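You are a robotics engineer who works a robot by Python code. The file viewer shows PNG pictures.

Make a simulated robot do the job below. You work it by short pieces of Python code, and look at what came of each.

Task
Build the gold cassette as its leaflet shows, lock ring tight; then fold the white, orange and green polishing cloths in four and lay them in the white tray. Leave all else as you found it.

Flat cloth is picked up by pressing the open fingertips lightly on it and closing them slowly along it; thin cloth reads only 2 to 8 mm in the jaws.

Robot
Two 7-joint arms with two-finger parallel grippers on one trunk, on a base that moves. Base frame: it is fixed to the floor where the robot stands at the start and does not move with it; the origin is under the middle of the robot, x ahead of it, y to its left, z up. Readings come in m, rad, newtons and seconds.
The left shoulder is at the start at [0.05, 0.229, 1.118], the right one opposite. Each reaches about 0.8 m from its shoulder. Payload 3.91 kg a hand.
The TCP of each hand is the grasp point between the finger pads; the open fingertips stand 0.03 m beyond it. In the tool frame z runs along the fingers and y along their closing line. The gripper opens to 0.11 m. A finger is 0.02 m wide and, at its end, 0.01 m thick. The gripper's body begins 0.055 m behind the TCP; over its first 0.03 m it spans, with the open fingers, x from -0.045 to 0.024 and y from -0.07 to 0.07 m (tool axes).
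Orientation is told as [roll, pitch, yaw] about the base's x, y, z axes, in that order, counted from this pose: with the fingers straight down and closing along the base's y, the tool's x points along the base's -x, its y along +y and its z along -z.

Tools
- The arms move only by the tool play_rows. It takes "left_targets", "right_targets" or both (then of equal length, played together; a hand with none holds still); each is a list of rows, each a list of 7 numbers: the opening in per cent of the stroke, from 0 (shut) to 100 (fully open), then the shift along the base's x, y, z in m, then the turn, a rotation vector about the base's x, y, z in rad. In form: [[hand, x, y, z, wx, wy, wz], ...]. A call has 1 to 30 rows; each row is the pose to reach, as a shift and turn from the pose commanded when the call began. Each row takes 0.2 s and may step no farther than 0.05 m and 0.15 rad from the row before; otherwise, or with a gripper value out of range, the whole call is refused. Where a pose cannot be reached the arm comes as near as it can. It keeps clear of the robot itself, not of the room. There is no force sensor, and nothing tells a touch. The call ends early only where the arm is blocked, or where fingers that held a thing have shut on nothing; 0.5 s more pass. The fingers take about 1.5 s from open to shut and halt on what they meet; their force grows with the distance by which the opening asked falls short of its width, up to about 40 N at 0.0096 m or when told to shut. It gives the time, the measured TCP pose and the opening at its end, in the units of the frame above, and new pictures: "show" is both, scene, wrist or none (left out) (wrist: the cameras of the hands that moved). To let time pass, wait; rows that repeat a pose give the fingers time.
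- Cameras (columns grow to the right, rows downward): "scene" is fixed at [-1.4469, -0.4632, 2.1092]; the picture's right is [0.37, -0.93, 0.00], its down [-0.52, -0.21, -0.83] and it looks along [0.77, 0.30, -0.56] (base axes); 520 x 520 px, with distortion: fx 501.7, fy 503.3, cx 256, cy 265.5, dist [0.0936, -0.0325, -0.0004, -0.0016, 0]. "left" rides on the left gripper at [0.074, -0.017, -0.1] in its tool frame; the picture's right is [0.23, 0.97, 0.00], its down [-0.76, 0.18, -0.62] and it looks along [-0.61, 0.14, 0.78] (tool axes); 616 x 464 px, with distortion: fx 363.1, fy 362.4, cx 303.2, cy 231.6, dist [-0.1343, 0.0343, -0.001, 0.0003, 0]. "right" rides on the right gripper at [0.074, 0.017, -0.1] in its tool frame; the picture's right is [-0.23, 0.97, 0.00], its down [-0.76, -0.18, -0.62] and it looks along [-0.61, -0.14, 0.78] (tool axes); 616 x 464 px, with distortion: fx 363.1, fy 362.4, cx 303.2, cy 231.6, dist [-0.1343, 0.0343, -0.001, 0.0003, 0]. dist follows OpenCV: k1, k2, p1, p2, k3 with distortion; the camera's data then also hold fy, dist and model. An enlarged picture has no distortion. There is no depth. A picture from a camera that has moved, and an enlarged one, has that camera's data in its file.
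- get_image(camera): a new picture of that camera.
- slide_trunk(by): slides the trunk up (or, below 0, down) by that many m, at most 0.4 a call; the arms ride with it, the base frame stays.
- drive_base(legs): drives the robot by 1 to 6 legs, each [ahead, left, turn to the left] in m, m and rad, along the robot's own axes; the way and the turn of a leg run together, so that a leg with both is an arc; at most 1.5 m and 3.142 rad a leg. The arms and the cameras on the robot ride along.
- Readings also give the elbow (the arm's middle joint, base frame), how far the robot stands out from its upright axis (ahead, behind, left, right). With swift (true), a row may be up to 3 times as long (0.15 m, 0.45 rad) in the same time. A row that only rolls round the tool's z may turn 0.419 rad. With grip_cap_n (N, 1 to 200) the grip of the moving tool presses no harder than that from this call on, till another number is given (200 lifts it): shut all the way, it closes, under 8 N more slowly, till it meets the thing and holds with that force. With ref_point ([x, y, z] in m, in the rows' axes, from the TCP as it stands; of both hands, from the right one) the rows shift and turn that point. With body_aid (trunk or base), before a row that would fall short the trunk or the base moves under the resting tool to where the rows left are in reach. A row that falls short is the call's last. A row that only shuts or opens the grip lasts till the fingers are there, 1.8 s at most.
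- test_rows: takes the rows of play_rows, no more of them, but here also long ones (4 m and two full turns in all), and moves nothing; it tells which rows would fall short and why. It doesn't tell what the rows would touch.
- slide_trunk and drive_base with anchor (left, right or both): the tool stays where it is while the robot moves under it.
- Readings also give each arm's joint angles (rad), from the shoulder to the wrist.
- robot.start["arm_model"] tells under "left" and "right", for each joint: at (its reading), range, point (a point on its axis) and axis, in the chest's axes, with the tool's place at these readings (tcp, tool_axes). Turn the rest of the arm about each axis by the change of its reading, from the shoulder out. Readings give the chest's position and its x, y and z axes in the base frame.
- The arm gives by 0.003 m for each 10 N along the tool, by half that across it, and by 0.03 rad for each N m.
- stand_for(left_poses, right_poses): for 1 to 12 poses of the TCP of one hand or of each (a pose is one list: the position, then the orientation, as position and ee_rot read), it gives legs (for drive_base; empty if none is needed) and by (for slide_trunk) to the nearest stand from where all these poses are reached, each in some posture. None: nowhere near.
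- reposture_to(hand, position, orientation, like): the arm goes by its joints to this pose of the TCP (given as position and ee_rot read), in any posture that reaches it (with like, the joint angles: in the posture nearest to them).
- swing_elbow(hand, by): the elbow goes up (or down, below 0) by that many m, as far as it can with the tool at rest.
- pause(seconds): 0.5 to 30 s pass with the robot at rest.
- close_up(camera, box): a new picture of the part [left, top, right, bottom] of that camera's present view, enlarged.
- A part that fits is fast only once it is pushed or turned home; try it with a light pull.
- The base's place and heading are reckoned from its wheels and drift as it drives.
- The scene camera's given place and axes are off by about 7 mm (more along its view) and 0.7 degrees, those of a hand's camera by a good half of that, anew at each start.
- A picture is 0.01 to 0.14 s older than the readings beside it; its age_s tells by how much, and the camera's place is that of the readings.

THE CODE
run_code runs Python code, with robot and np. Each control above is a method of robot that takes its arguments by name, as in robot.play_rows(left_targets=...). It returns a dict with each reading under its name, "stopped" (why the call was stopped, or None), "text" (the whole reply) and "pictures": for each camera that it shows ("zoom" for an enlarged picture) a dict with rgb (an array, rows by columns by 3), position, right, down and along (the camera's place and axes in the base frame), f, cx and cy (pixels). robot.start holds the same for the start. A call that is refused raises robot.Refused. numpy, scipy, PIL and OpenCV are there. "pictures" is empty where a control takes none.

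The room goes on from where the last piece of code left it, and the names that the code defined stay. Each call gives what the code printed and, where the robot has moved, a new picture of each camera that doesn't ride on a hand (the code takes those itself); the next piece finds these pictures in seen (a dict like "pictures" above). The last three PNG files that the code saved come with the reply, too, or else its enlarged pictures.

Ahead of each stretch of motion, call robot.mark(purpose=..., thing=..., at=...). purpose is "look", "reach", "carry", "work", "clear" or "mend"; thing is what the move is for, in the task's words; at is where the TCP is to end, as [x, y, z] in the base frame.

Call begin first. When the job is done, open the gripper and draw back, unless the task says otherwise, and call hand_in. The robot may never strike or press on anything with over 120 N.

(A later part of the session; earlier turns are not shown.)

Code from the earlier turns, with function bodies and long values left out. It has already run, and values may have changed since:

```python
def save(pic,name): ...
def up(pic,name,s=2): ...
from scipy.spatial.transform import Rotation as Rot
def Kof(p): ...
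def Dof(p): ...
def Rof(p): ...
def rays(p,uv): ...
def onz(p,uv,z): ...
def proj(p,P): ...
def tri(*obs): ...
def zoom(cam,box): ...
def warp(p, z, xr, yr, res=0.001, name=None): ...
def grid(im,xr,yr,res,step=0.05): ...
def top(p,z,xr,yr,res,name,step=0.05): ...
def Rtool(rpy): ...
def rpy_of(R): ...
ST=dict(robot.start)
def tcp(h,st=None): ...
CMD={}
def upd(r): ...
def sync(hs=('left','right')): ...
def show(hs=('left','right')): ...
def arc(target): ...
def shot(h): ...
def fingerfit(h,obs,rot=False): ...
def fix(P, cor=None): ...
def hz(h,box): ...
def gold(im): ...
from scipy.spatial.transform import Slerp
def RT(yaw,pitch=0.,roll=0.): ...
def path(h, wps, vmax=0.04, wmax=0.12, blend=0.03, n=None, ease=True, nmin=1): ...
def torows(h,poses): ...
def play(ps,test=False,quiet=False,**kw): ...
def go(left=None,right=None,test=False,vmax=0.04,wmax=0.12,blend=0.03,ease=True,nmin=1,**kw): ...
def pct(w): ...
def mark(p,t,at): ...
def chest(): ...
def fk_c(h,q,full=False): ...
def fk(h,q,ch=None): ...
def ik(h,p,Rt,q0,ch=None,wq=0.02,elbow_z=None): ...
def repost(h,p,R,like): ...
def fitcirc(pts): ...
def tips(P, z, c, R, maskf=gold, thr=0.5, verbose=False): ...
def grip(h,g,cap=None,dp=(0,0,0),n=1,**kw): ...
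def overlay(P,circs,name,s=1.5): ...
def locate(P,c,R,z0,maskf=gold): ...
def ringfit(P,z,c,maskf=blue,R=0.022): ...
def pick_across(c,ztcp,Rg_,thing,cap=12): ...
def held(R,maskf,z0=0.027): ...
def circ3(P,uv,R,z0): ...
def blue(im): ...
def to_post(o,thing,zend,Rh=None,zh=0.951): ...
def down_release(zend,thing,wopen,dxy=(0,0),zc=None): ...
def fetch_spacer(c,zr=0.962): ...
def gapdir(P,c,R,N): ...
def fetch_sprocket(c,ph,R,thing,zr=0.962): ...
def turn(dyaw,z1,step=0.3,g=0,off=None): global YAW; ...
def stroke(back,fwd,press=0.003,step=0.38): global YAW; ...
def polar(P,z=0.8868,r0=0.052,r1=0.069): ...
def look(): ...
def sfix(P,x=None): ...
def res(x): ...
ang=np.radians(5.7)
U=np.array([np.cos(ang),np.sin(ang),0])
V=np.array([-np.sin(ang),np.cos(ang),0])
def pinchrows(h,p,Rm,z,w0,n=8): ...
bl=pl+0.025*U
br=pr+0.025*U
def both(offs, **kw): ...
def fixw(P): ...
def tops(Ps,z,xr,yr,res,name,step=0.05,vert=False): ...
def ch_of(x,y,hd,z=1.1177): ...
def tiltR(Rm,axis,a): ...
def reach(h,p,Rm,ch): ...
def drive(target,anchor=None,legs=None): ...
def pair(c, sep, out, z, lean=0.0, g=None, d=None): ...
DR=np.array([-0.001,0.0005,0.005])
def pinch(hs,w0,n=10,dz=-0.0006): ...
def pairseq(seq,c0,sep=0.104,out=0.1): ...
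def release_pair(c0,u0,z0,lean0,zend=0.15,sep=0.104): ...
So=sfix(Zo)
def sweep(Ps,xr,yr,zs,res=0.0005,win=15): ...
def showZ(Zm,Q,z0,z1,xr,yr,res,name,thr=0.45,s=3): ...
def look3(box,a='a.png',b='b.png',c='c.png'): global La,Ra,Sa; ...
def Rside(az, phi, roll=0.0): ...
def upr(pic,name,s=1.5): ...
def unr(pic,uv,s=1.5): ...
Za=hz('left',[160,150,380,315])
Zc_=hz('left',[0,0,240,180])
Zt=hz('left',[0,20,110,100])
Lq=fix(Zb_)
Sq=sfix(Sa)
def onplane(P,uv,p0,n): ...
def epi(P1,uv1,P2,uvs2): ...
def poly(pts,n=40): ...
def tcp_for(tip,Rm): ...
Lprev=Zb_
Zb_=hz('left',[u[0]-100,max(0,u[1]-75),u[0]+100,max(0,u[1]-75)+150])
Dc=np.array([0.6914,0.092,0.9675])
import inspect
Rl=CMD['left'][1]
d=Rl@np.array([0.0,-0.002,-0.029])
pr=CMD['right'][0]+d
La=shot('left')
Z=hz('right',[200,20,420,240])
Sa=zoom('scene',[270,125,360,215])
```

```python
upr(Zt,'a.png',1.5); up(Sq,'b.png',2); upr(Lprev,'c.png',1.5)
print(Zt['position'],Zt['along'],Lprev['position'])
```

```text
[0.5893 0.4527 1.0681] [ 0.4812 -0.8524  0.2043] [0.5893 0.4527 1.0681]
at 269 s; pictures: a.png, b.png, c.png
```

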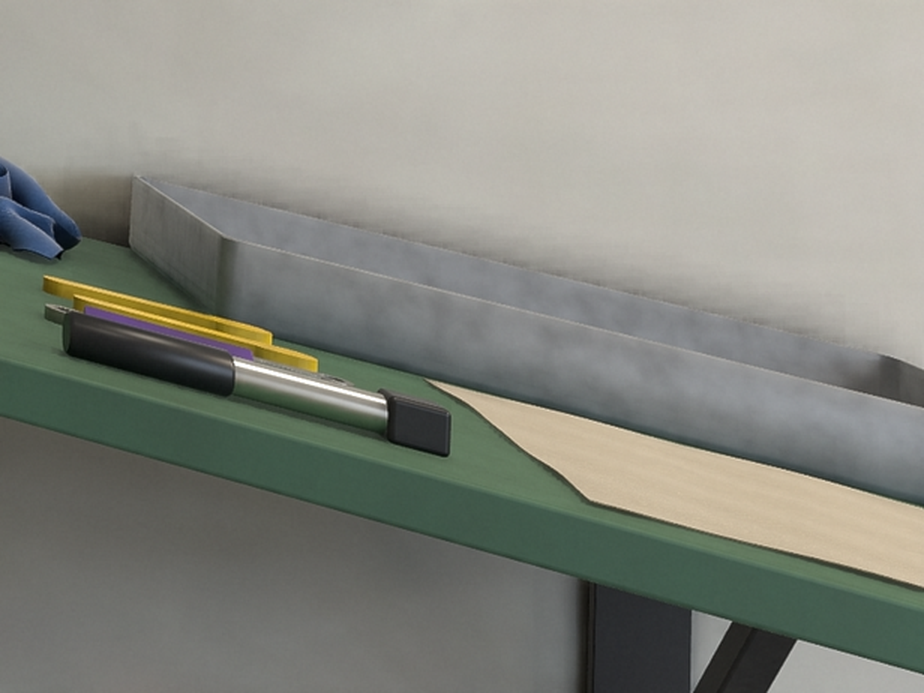

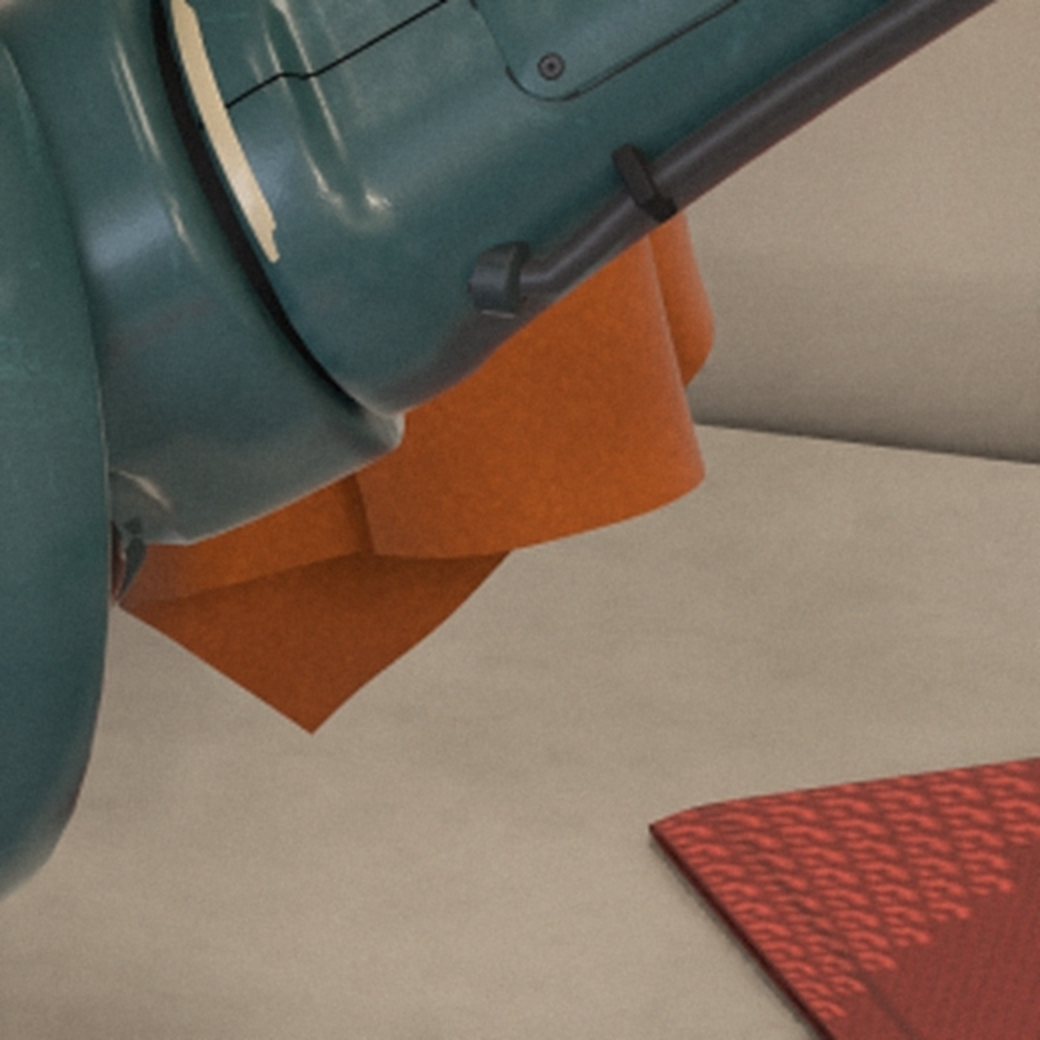

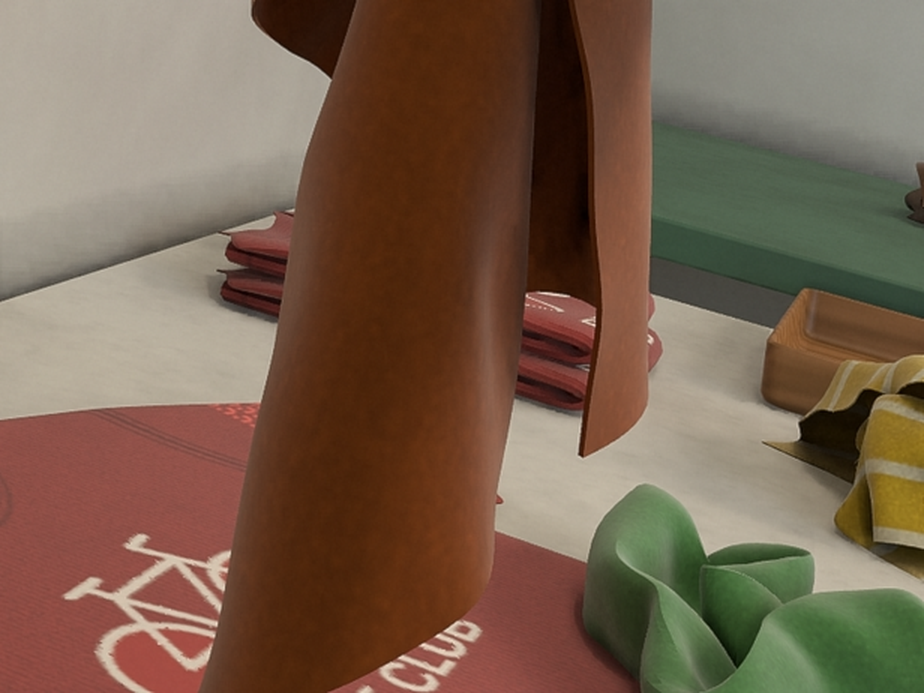

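```python
for nm in ['Zb_','Zc_','L1','La','Za','Z7']:
    P=globals()[nm]
    print(nm,np.round(P['position'],3),np.round(P['along'],2),P['f'])
upr(Zb_,'a.png',1.5);upr(Zc_,'b.png',1.5)
cands=[(k,v) for k,v in globals().items() if isinstance(v,dict) and 'rgb' in v]
for k,v in cands:
    if v['position'][2]>1.0 and 0.4<v['position'][0]<0.9: print(k,np.round(v['position'],3),np.round(v['along'],2),round(v['f']))
```

```text
Zb_ [0.587 0.25  0.996] [ 0.57 -0.8   0.21] 1041.3
Zc_ [0.589 0.453 1.068] [ 0.48 -0.85  0.2 ] 793.7
L1 [-0.32   0.469  1.201] [-0.21  0.58 -0.79] 363.1
La [0.6   0.224 0.981] [ 0.57 -0.8   0.21] 363.1
Za [0.589 0.453 1.068] [ 0.48 -0.85  0.2 ] 986.6
Z7 [0.127 0.534 1.068] [-0.2   0.59 -0.78] 1191.8
Z [0.611 0.139 1.333] [ 0.84 -0.14 -0.53] 719
Lq [0.594 0.448 1.065] [ 0.48 -0.85  0.21] 1246
Za [0.589 0.453 1.068] [ 0.48 -0.85  0.2 ] 987
Ra [0.625 0.117 1.32 ] [ 0.84 -0.14 -0.53] 363
Ro1 [ 0.613 -0.068  1.102] [ 0.58  0.23 -0.78] 363
Ro1z [ 0.613 -0.068  1.102] [ 0.58  0.23 -0.78] 606
Rq [ 0.613 -0.071  1.102] [ 0.58  0.23 -0.78] 606
Zo2 [ 0.613 -0.068  1.102] [ 0.58  0.23 -0.78] 2156
Ro2 [0.661 0.032 1.016] [ 0.44 -0.44 -0.78] 363
Ro2z [0.661 0.032 1.016] [ 0.44 -0.44 -0.78] 746
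Zc_ [0.589 0.453 1.068] [ 0.48 -0.85  0.2 ] 794
Zt [0.589 0.453 1.068] [ 0.48 -0.85  0.2 ] 1606
Lprev [0.589 0.453 1.068] [ 0.48 -0.85  0.2 ] 1246
at 269 s; pictures: a.png, b.png
```

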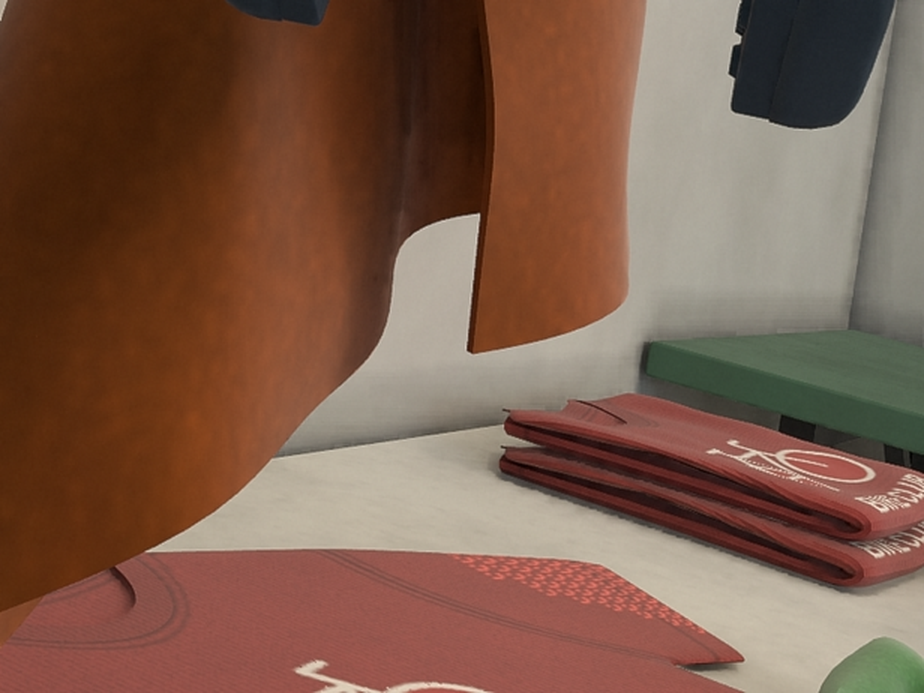

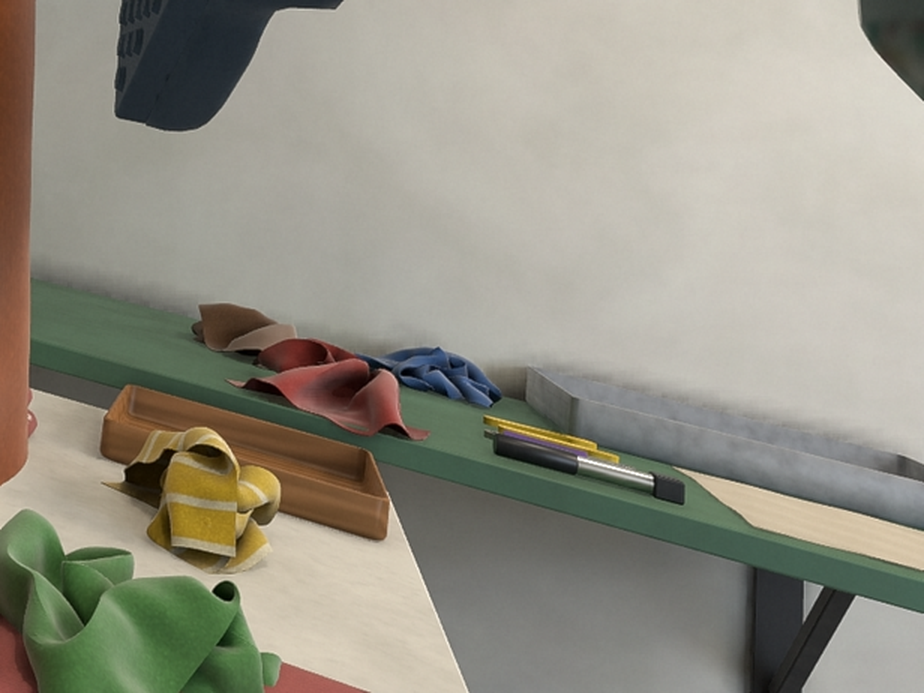

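```python
upr(Za,'a.png',1.5);upr(Lq,'b.png',1.5); up(So,'c.png',2)
```

```text
at 269 s; pictures: a.png, b.png, c.png
```

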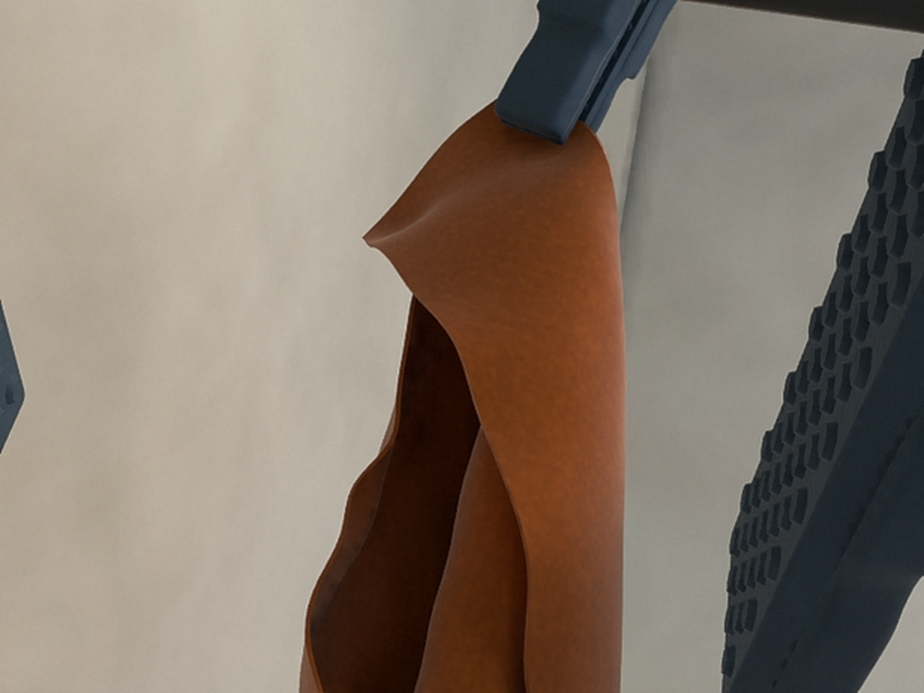

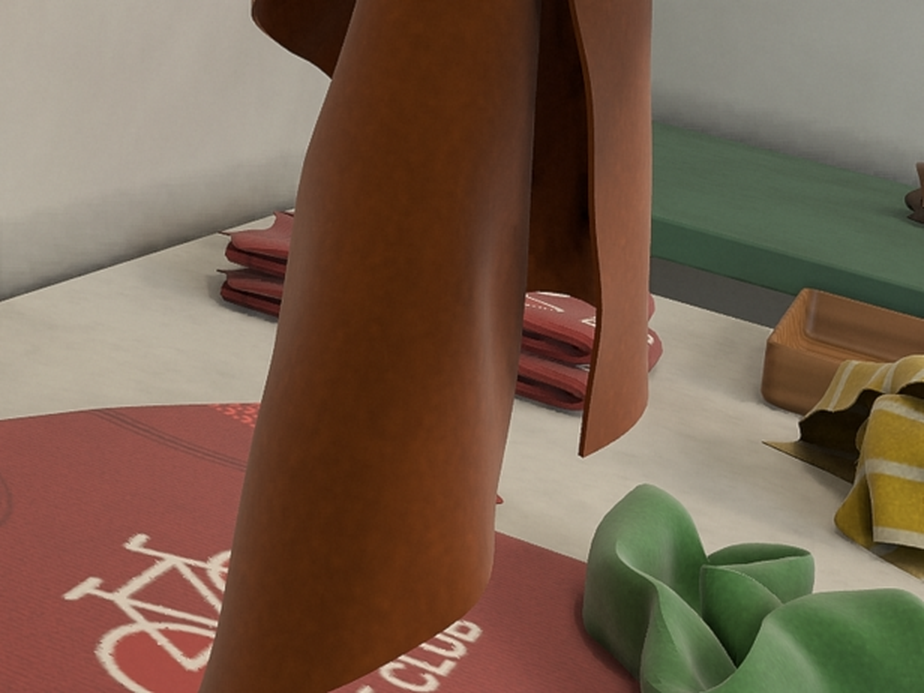

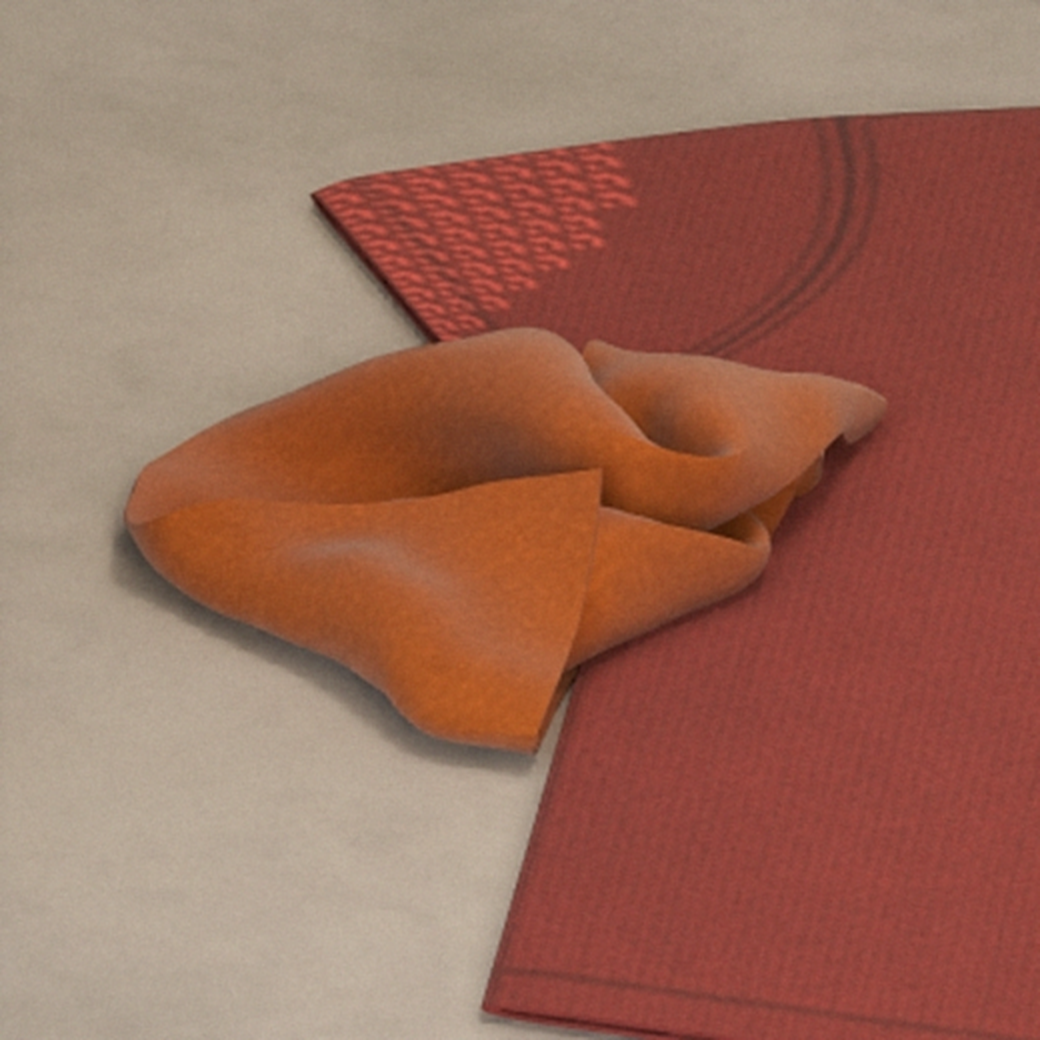

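```python
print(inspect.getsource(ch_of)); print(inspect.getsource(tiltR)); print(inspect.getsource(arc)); print(bl,br,ang)
def hold2(c,a,sep,lean=0.0,inL=0.0,inR=0.5,g=None,dL=0.02,dR=0.026):
    # two grips on a level line of azimuth a (left -> right), centre c (3D), fingers leaning away from the robot by lean
    Uh=np.array([np.cos(a),np.sin(a),0]);W={}
    for h,s,yaw,inn,dd in (('left',-1,a,inL,dL),('right',1,a+np.pi,inR,dR)):
        Rn=Rot.from_rotvec(Uh*lean).as_matrix()@RT(yaw,-inn)
        W[h]=(np.array(c)+s*sep/2*Uh-dd*Rn[:,2]+(DR if h=='right' else 0),Rn,g)
    return W
def spread_rows(c1,a,sep1,n,lean,inL,inR,dL=0.02,dR=0.026,sepmid=None):
    (pl,Rl),(pr,Rr)=CMD['left'],CMD['right']
    gl=pl+dL*Rl[:,2];gr=pr-DR+dR*Rr[:,2];c0=(gl+gr)/2;d0=gr-gl;s0=np.linalg.norm(d0);d0/=s0
    W=hold2(c1,a,sep1,lean,inL,inR,dL=dL,dR=dR);d1=np.array([np.cos(a),np.sin(a),0])
    ax=np.cross(d0,d1);th=np.arctan2(np.linalg.norm(ax),d0@d1);ax/=np.linalg.norm(ax)
    v=np.ones(n);v[0]=.4;v[1]=.8;v[-1]=.3;v[-2]=.6;v[-3]=.85;T=np.cumsum(v)/v.sum()
    SL=Slerp([0,1],Rot.from_matrix([Rl,W['left'][1]]));SR=Slerp([0,1],Rot.from_matrix([Rr,W['right'][1]]))
    ps={'left':[],'right':[]}
    for t in T:
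        d=Rot.from_rotvec(ax*th*t).apply(d0);c=c0+(np.array(c1)-c0)*t;c[2]=c0[2]+(c1[2]-c0[2])*min(1,1.25*t)
        s=s0+(sep1-s0)*t-0.025*np.sin(np.pi*t)
        A=SL(t).as_matrix();B=SR(t).as_matrix()
        ps['left'].append((c-d*s/2-dL*A[:,2],A,0));ps['right'].append((c+d*s/2-dR*B[:,2]+DR,B,0))
    return ps
bx,by,bh=ST['robot x, y, heading'];ah=np.array([np.cos(bh),np.sin(bh),0]);lf=np.array([-np.sin(bh),np.cos(bh),0])
c1=np.array([bx,by,1.195])+0.52*ah-0.07*lf
a1=bh-np.pi/2+np.radians(13)
ps=spread_rows(c1,a1,0.25,24,0.35,0.0,0.5)
print(c1,ps['left'][-1][0],ps['right'][-1][0])
r=play(ps,test=True)
for h in ps:
    q=ST[h+'_joint angles']
    for i,(p,Rm,g) in enumerate(ps[h]):
        q,e,er=ik(h,p,Rm,q)
        if i%4==3: print(h,i,np.round(p,3),np.round(q,2),round(e,4),round(er,3))
```

```text
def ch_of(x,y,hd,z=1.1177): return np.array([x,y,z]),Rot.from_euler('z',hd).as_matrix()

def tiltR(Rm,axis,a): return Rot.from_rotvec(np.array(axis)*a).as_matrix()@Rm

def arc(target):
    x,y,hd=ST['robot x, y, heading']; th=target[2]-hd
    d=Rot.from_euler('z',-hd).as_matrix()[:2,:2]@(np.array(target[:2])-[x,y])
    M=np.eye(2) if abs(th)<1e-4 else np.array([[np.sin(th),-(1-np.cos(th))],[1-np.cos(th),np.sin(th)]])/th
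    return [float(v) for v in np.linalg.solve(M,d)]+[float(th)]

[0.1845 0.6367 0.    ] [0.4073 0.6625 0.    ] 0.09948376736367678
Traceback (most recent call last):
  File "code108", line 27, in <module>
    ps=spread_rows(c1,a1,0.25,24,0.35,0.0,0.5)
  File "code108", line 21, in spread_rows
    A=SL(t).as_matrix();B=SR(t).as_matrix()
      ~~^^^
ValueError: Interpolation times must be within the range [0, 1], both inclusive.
at 269 s; pictures: none, as the robot has not moved
```

```python
src=inspect.getsource(spread_rows).replace("T=np.cumsum(v)/v.sum()","T=np.clip(np.cumsum(v)/v.sum(),0,1)")
exec(src)
ps=spread_rows(c1,a1,0.25,24,0.35,0.0,0.5)
print(c1,ps['left'][-1][0],ps['right'][-1][0])
r=play(ps,test=True)
for h in ps:
    q=ST[h+'_joint angles']
    for i,(p,Rm,g) in enumerate(ps[h]):
        q,e,er=ik(h,p,Rm,q)
        if i%4==3: print(h,i,np.round(p,3),np.round(q,2),round(e,4),round(er,3))
```

```text
[0.6937 0.538  1.195 ] [0.5907 0.6092 1.2138] [0.7965 0.4481 1.2214]
every row is in reach
left 3 [0.651 0.198 1.032] [ 1.58 -0.22 -1.5   1.62  1.39 -0.7   0.22] 0.0 0.0
left 7 [0.632 0.29  1.071] [ 1.75 -0.03 -1.42  1.74  1.56 -0.96  0.22] 0.0 0.0
left 11 [0.616 0.379 1.111] [ 1.89  0.12 -1.37  1.73  1.73 -1.23  0.15] 0.0 0.0
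left 15 [0.603 0.466 1.154] [ 2.01  0.22 -1.37  1.63  1.82 -1.49  0.03] 0.0 0.0
left 19 [0.594 0.552 1.193] [ 2.12  0.27 -1.43  1.48  1.81 -1.71 -0.12] 0.0 0.0
left 23 [0.591 0.609 1.214] [ 2.17  0.27 -1.51  1.35  1.76 -1.82 -0.25] 0.0 0.0
right 3 [0.731 0.165 1.266] [ 0.39  2.25  0.32  1.86  2.18 -1.67  0.71] 0.0 0.0
right 7 [0.748 0.22  1.267] [ 0.22  2.19  0.47  1.82  2.19 -1.52  0.34] 0.0 0.0
right 11 [0.764 0.277 1.264] [-0.01  2.18  0.61  1.74  2.26 -1.38 -0.1 ] 0.0 0.0
right 15 [0.778 0.337 1.259] [-0.28  2.24  0.78  1.58  2.38 -1.31 -0.59] 0.0 0.0
right 19 [0.791 0.401 1.243] [-0.57  2.36  0.94  1.35  2.51 -1.34 -1.11] 0.0 0.0
right 23 [0.796 0.448 1.221] [-0.77  2.49  1.04  1.16  2.57 -1.41 -1.46] 0.0 0.0
at 269 s; pictures: scene
```

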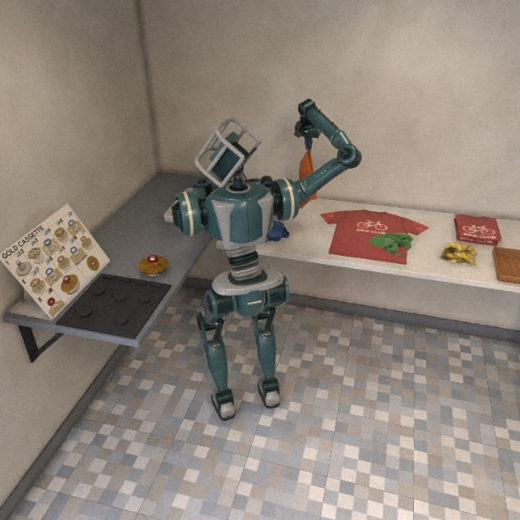

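```python
def tocur(W,stand):
    bx,by,bh=ST['robot x, y, heading'];Rz=Rot.from_euler('z',bh-stand[2]).as_matrix()
    return {h:(np.array([bx,by,0])+Rz@(w[0]-np.array([stand[0],stand[1],0])),Rz@w[1],w[2] if w[2] is not None else 0) for h,w in W.items()}
S0=(0.20,0.21,np.radians(92.7))
Cw=(bl+br)/2
print(Cw)
ah_=ang+np.radians(10);Uh=np.array([np.cos(ah_),np.sin(ah_),0]);Vh=np.array([-np.sin(ah_),np.cos(ah_),0])
Cf=Cw+0.005*U+0.015*V   # centre of the flat cloth
ce=Cf+0.006*U+(-0.14+0.033)*V  # centre of the grips at the end
print(ce)
lay=[(0.285,0.30,0.45),(0.27,0.265,0.45),(0.2,0.195,0.45),(0.13,0.125,0.45),(0.06,0.06,0.45),(0.0,0.012,0.45)]
Ws=[hold2(ce+dv*Vh+[0,0,0.846+dz],ah_,0.25,ln,0,0.45) for dv,dz,ln in lay]
for w in Ws: print(np.round(w['left'][0],3),np.round(w['right'][0],3))
ps2={h:ps[h][1::2]+[tocur(w,S0)[h] for w in Ws] for h in ps}
r=play(ps2,test=True)
for h in ps2:
    q=ST[h+'_joint angles']
    for i,(p,Rm,g) in enumerate(ps2[h]):
        q,e,er=ik(h,p,Rm,q)
        if i>=11: print(h,i,np.round(p,3),np.round(q,2),round(e,4),round(er,3))
```

```text
[0.2959 0.6496 0.    ]
[0.316  0.5591 0.    ]
[0.121 0.791 1.164] [0.372 0.861 1.172]
[0.125 0.777 1.129] [0.376 0.847 1.137]
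[0.144 0.709 1.059] [0.395 0.779 1.067]
[0.163 0.642 0.989] [0.414 0.712 0.997]
[0.182 0.575 0.924] [0.433 0.644 0.932]
[0.198 0.517 0.876] [0.449 0.587 0.884]
right hand would fall short: row 13 (row 13: joint 1, 2 at its end (1 is at the shoulder); short by 0.033 m and 0.035 rad; the last pose is in reach with the trunk moved by -0.1 m; with body_aid the robot looks for a place from which the rows are in reach)
left 11 [0.591 0.609 1.214] [ 2.17  0.27 -1.5   1.35  1.75 -1.82 -0.25] 0.0 0.0
left 12 [0.667 0.673 1.164] [ 2.05  0.18 -1.62  1.11  1.57 -1.63 -0.43] 0.0 0.0
left 13 [0.657 0.661 1.129] [ 2.01  0.23 -1.64  1.27  1.54 -1.59 -0.32] 0.0 0.0
left 14 [0.615 0.606 1.059] [ 1.96  0.3  -1.67  1.66  1.49 -1.55 -0.  ] 0.0 0.0
left 15 [0.572 0.551 0.989] [ 1.88  0.28 -1.73  1.93  1.4  -1.53  0.3 ] 0.0 0.0
left 16 [0.529 0.495 0.924] [ 1.78  0.18 -1.81  2.1   1.27 -1.54  0.6 ] 0.0 0.0
left 17 [0.492 0.448 0.876] [ 1.68  0.03 -1.89  2.17  1.17 -1.58  0.84] 0.0 0.0
right 11 [0.796 0.448 1.221] [-0.77  2.49  1.04  1.16  2.57 -1.41 -1.46] 0.0 0.0
right 12 [0.872 0.513 1.172] [-1.15  2.57  1.47  0.91  2.17 -1.36 -1.52] 0.009 0.042
right 13 [0.863 0.501 1.137] [-1.15  2.53  1.37  0.99  2.23 -1.31 -1.54] 0.0 0.0
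right 14 [0.82  0.446 1.067] [-1.15  2.24  1.29  1.49  2.14 -1.1  -1.41] 0.0 0.0
right 15 [0.777 0.39  0.997] [-1.15  2.01  1.17  1.84  2.02 -0.94 -1.34] 0.0 0.0
right 16 [0.734 0.335 0.932] [-1.15  1.79  1.01  2.09  1.85 -0.82 -1.32] 0.0 0.0
right 17 [0.697 0.288 0.884] [-1.15  1.6   0.86  2.24  1.69 -0.76 -1.35] 0.0 0.0
at 269 s; pictures: scene
```

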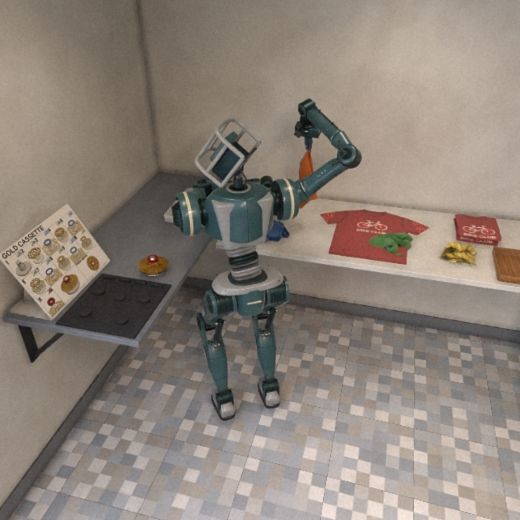

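```python
print(ST.get('robot stands out') , [k for k in ST.keys()])
for S in [(0.20,0.225,101),(0.19,0.24,101),(0.17,0.24,100),(0.15,0.24,100),(0.17,0.24,105)]:
    S_=(S[0],S[1],np.radians(S[2]))
    ps2={h:ps[h][1::2]+[tocur(w,S_)[h] for w in Ws] for h in ps}
    print(S,end=' ');r=play(ps2,test=True)
    for h in ps2:
        q=ST[h+'_joint angles']
        for i,(p,Rm,g) in enumerate(ps2[h]):
            q,e,er=ik(h,p,Rm,q)
            if i in (12,17): print('  ',h,i,np.round(q,2),round(e,4),round(er,3))
```

```text
None ['stopped', 'text', 'clock', 'left_position', 'left_ee_rot', 'left_width', 'left_joint angles', 'left_elbow', 'right_position', 'right_ee_rot', 'right_width', 'right_joint angles', 'right_elbow', 'trunk travel left (down, up)', 'robot x, y, heading', 'stands out', 'chest position', 'chest axes', 'pictures', 'arm_model', 'cut short', "left joints allow a turn about the tool's z of", "right joints allow a turn about the tool's z of", 'left hand out of reach, approached as far as the arm can']
(0.2, 0.225, 101) every row is in reach
   left 12 [ 2.05 -0.01 -1.59  0.99  1.59 -1.6  -0.5 ] 0.0 0.0
   left 17 [ 1.71 -0.1  -1.89  2.12  1.19 -1.53  0.79] 0.0 0.0
   right 12 [-0.84  2.39  0.96  1.11  2.45 -1.26 -1.55] 0.0 0.0
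   right 17 [-0.95  1.13  0.79  2.37  1.56 -1.05 -1.38] 0.0 0.0
(0.19, 0.24, 101) every row is in reach
   left 12 [ 2.06 -0.   -1.58  1.06  1.6  -1.61 -0.44] 0.0 0.0
   left 17 [ 1.72 -0.16 -1.88  2.12  1.21 -1.54  0.84] 0.0 0.0
   right 12 [-0.79  2.33  0.95  1.2   2.43 -1.25 -1.53] 0.0 0.0
   right 17 [-0.97  1.04  0.83  2.39  1.56 -1.12 -1.44] 0.0 0.0
(0.17, 0.24, 100) every row is in reach
   left 12 [ 2.07 -0.03 -1.59  1.03  1.6  -1.62 -0.42] 0.0 0.0
   left 17 [ 1.74 -0.21 -1.88  2.07  1.24 -1.53  0.86] 0.0 0.0
   right 12 [-0.81  2.33  0.96  1.16  2.44 -1.28 -1.57] 0.0 0.0
   right 17 [-0.97  1.03  0.86  2.35  1.61 -1.14 -1.52] 0.0 0.0
(0.15, 0.24, 100) every row is in reach
   left 12 [ 2.07 -0.1  -1.59  0.97  1.6  -1.62 -0.41] 0.0 0.0
   left 17 [ 1.75 -0.28 -1.88  2.    1.27 -1.51  0.85] 0.0 0.0
   right 12 [-0.8   2.3   0.95  1.14  2.44 -1.31 -1.61] 0.0 0.0
   right 17 [-0.97  0.99  0.9   2.3   1.65 -1.19 -1.6 ] 0.0 0.0
(0.17, 0.24, 105) every row is in reach
   left 12 [ 2.07 -0.17 -1.58  0.89  1.61 -1.59 -0.5 ] 0.0 0.0
   left 17 [ 1.76 -0.28 -1.88  2.02  1.25 -1.48  0.8 ] 0.0 0.0
   right 12 [-0.71  2.18  0.91  1.26  2.36 -1.3  -1.51] 0.0 0.0
   right 17 [-0.97  0.82  0.95  2.38  1.59 -1.27 -1.57] 0.0 0.0
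at 269 s; pictures: scene
```

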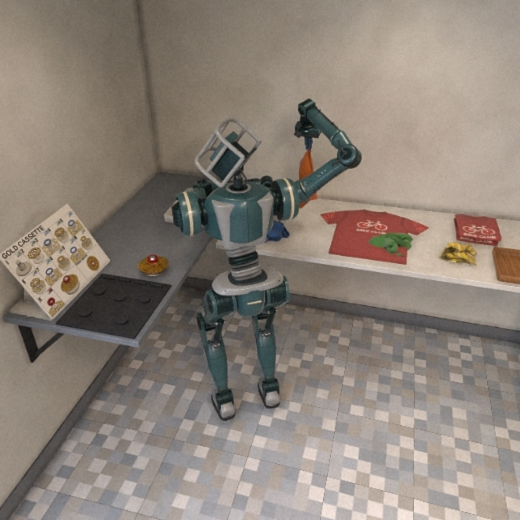

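```python
S0=(0.20,0.225,np.radians(101))
c1=np.array([bx,by,1.195])+0.50*ah-0.135*lf
a1=bh+ah_-S0[2]
ps=spread_rows(c1,a1,0.245,24,0.35,0.0,0.5)
r=play(ps,test=True)
if 'every row' in r['text']:
    mark('work','orange polishing cloth',ps['left'][-1][0])
    play(ps)
    look3([170,90,330,250])
```

```text
every row is in reach
NOTE ["left joints allow a turn about the tool's z of: [2.618, -3.665]", "right joints allow a turn about the tool's z of: [4.538, -1.745]"]
left [0.6302 0.5574 1.214 ] err mm [ 0.8372 -1.1446  0.2125] rot err [0.     0.0028 0.0058] w 0.002 q [2.159, 0.099, -1.478, 1.216, 1.747, -1.791, -0.342] t 274.3
right [0.8056 0.3746 1.2219] err mm [-0.562   1.772   0.4662] rot err [ 0.0153 -0.0012  0.0083] w 0.0025 q [-0.588, 2.285, 0.915, 1.367, 2.517, -1.37, -1.365] t 274.3
at 275 s; pictures: scene, a.png, b.png, c.png
```

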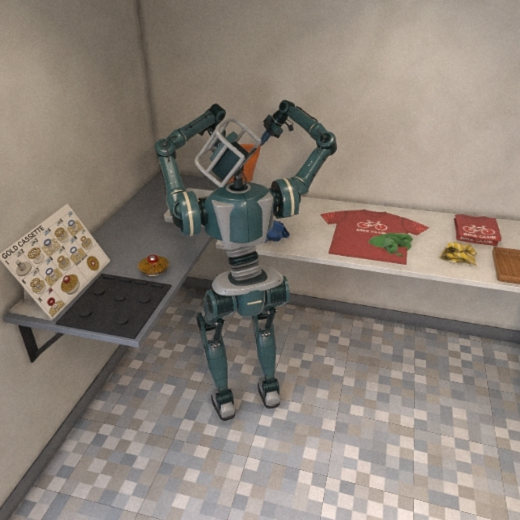

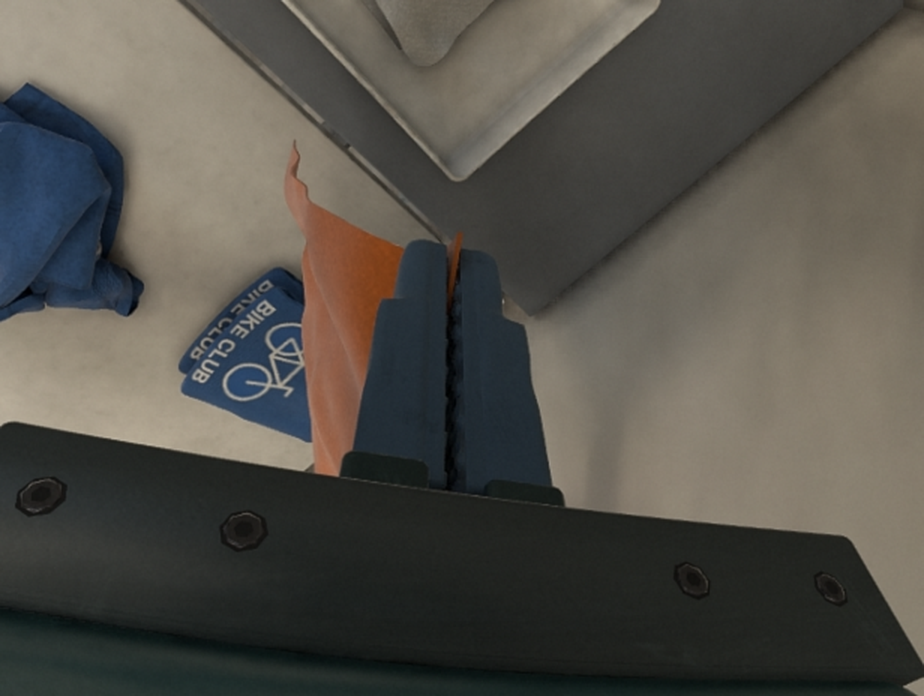

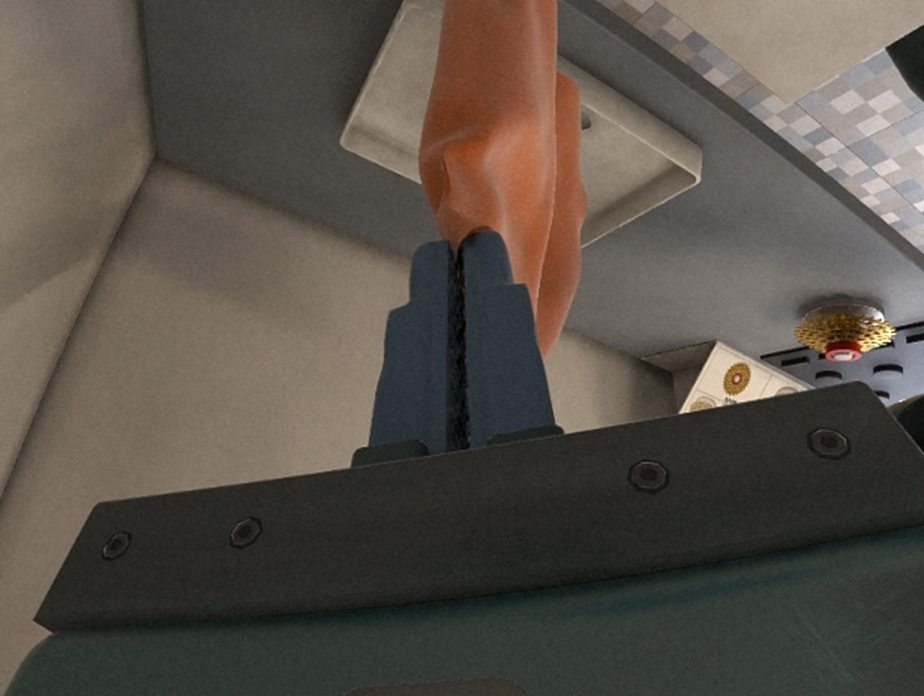

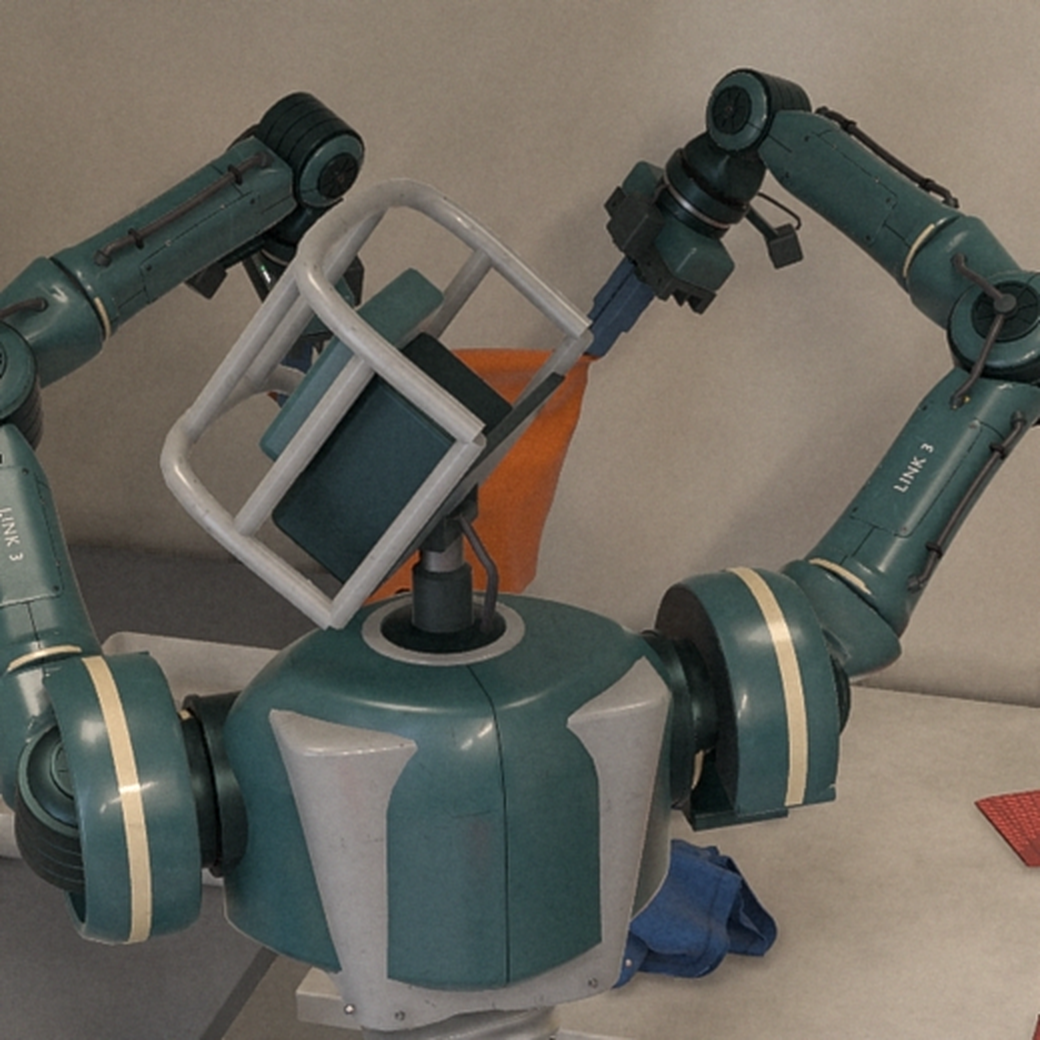

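```python
mark('carry','orange polishing cloth',[0.14,0.71,1.21])
W=hold2(c1,a1,0.237,0.35,0,0.5,g=0)
play({h:[W[h]] for h in W})
print(arc(S0))
drive(S0)
look3([130,90,290,250])
```

```text
NOTE ["left joints allow a turn about the tool's z of: [2.618, -3.665]", "right joints allow a turn about the tool's z of: [4.538, -1.745]"]
left [0.6328 0.5559 1.2139] err mm [0.6641 0.2381 0.1125] rot err [-0.0007  0.0035  0.0088] w 0.002 q [2.159, 0.089, -1.478, 1.204, 1.745, -1.791, -0.344] t 276.3
right [0.8034 0.3769 1.2216] err mm [0.0111 1.1894 0.1662] rot err [ 0.0108 -0.0029  0.0086] w 0.0023 q [-0.586, 2.29, 0.915, 1.372, 2.515, -1.367, -1.356] t 276.3
[-0.05480443791766983, 0.03198062181751179, 1.0787825445142727]
[[-0.05480443791766983, 0.03198062181751179, 1.0787825445142727]] []
left [0.1279 0.703  1.2136] [0.349 0.    0.281] w 0.002 q [2.157, 0.089, -1.477, 1.208, 1.744, -1.789, -0.342] el [-0.0881, 0.4832, 1.288]
right [0.3661 0.769  1.2216] [-0.405 -0.471 -2.673] w 0.0025 q [-0.585, 2.288, 0.913, 1.374, 2.513, -1.365, -1.351] el [0.6119, 0.489, 1.2882]
t 279.7 base [0.2042, 0.2259, 1.765] chest [0.2023, 0.2265, 1.1145] stopped None
at 281 s; pictures: scene, a.png, b.png, c.png
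```

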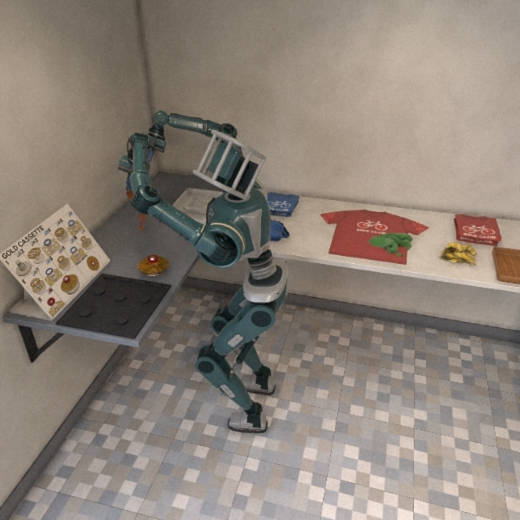

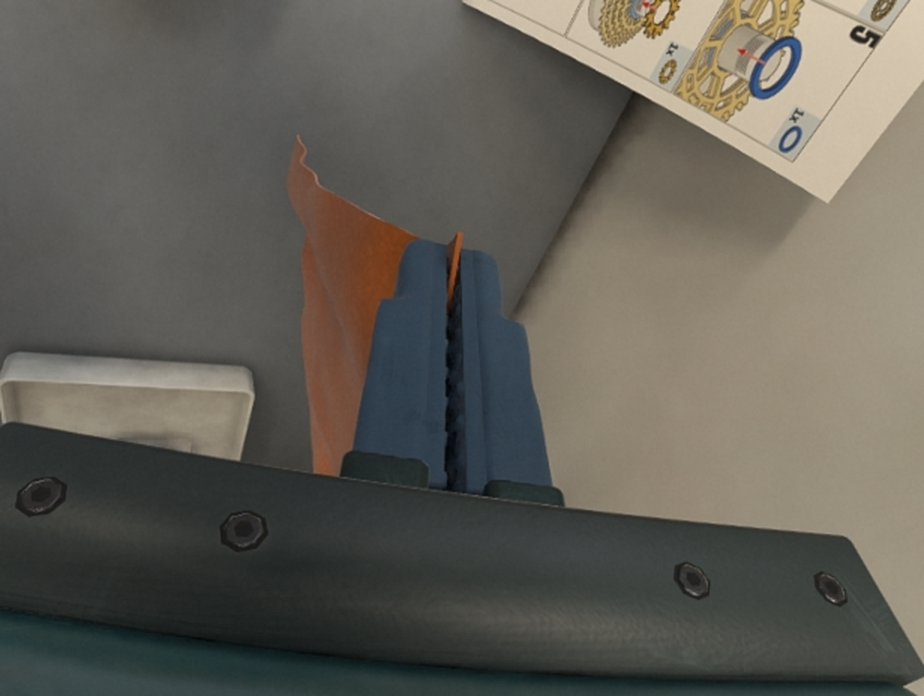

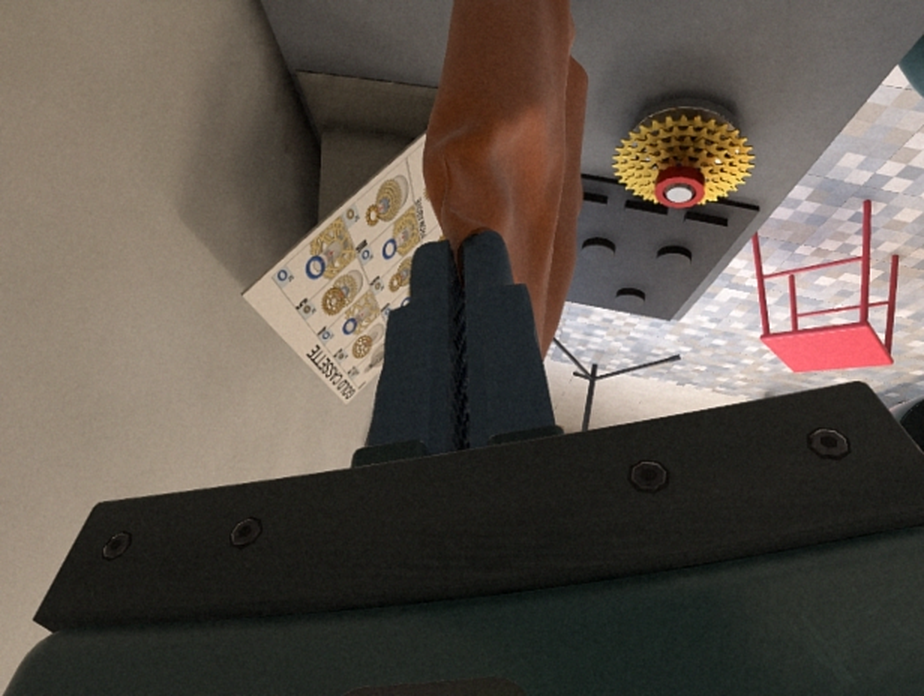

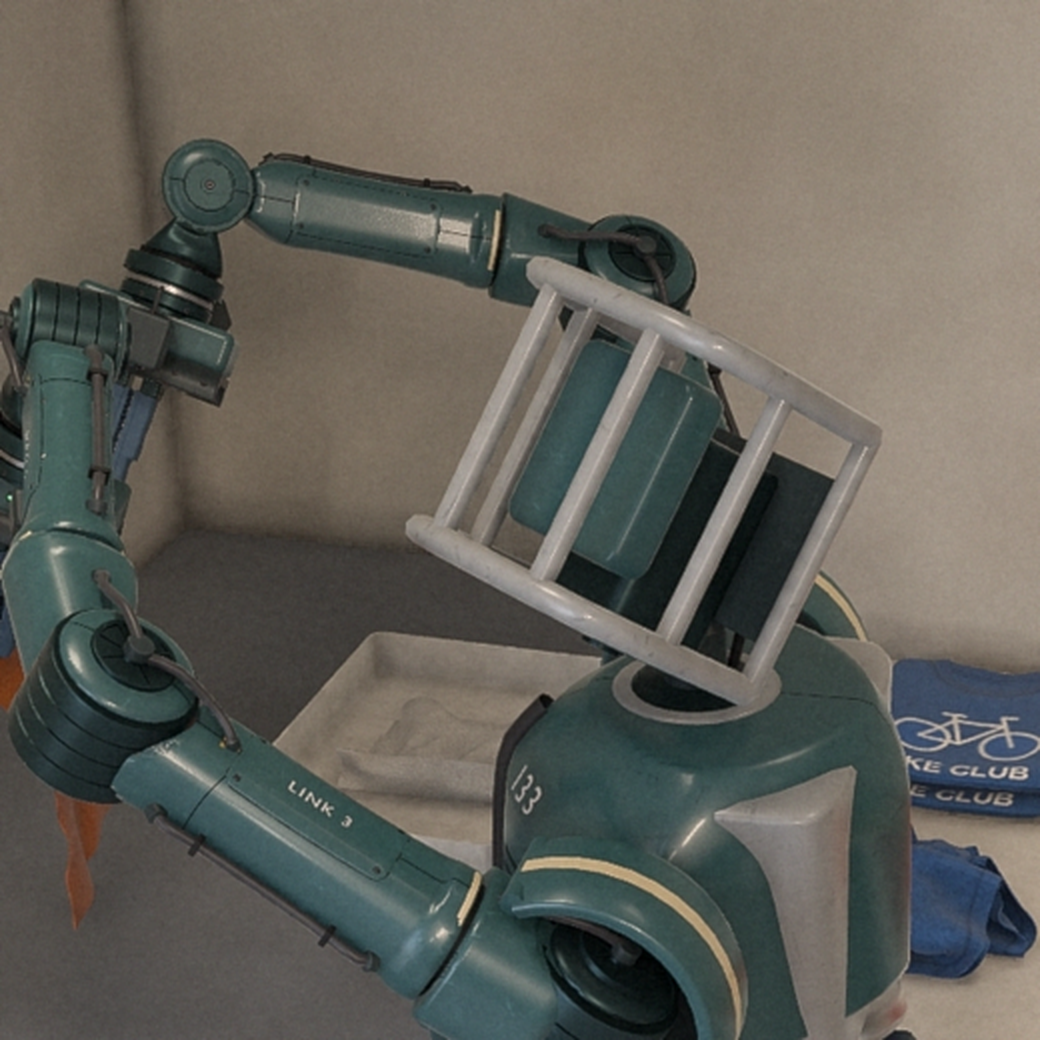

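```python
X,e=tri((fix(La),np.array([298,135])/1.5),(sfix(Sa),np.array([77,928])/2));print(X,e)
gl=CMD['left'][0]+0.02*CMD['left'][1][:,2];gr=CMD['right'][0]-DR+0.026*CMD['right'][1][:,2];print(gl,gr,np.linalg.norm(gl-gr),np.linalg.norm(X-gl))
Sb=zoom('scene',[110,160,180,230]);up(Sb,'a.png',2)
Z=hz('right',[220,0,440,240]);up(Z,'b.png',1.5)
```

```text
[0.1749 0.7182 0.949 ] [0.0021 0.0021]
[0.126  0.7096 1.1948] [0.3528 0.7727 1.1953] 0.23542921776782094 0.25076620547872447
at 281 s; pictures: a.png, b.png
```

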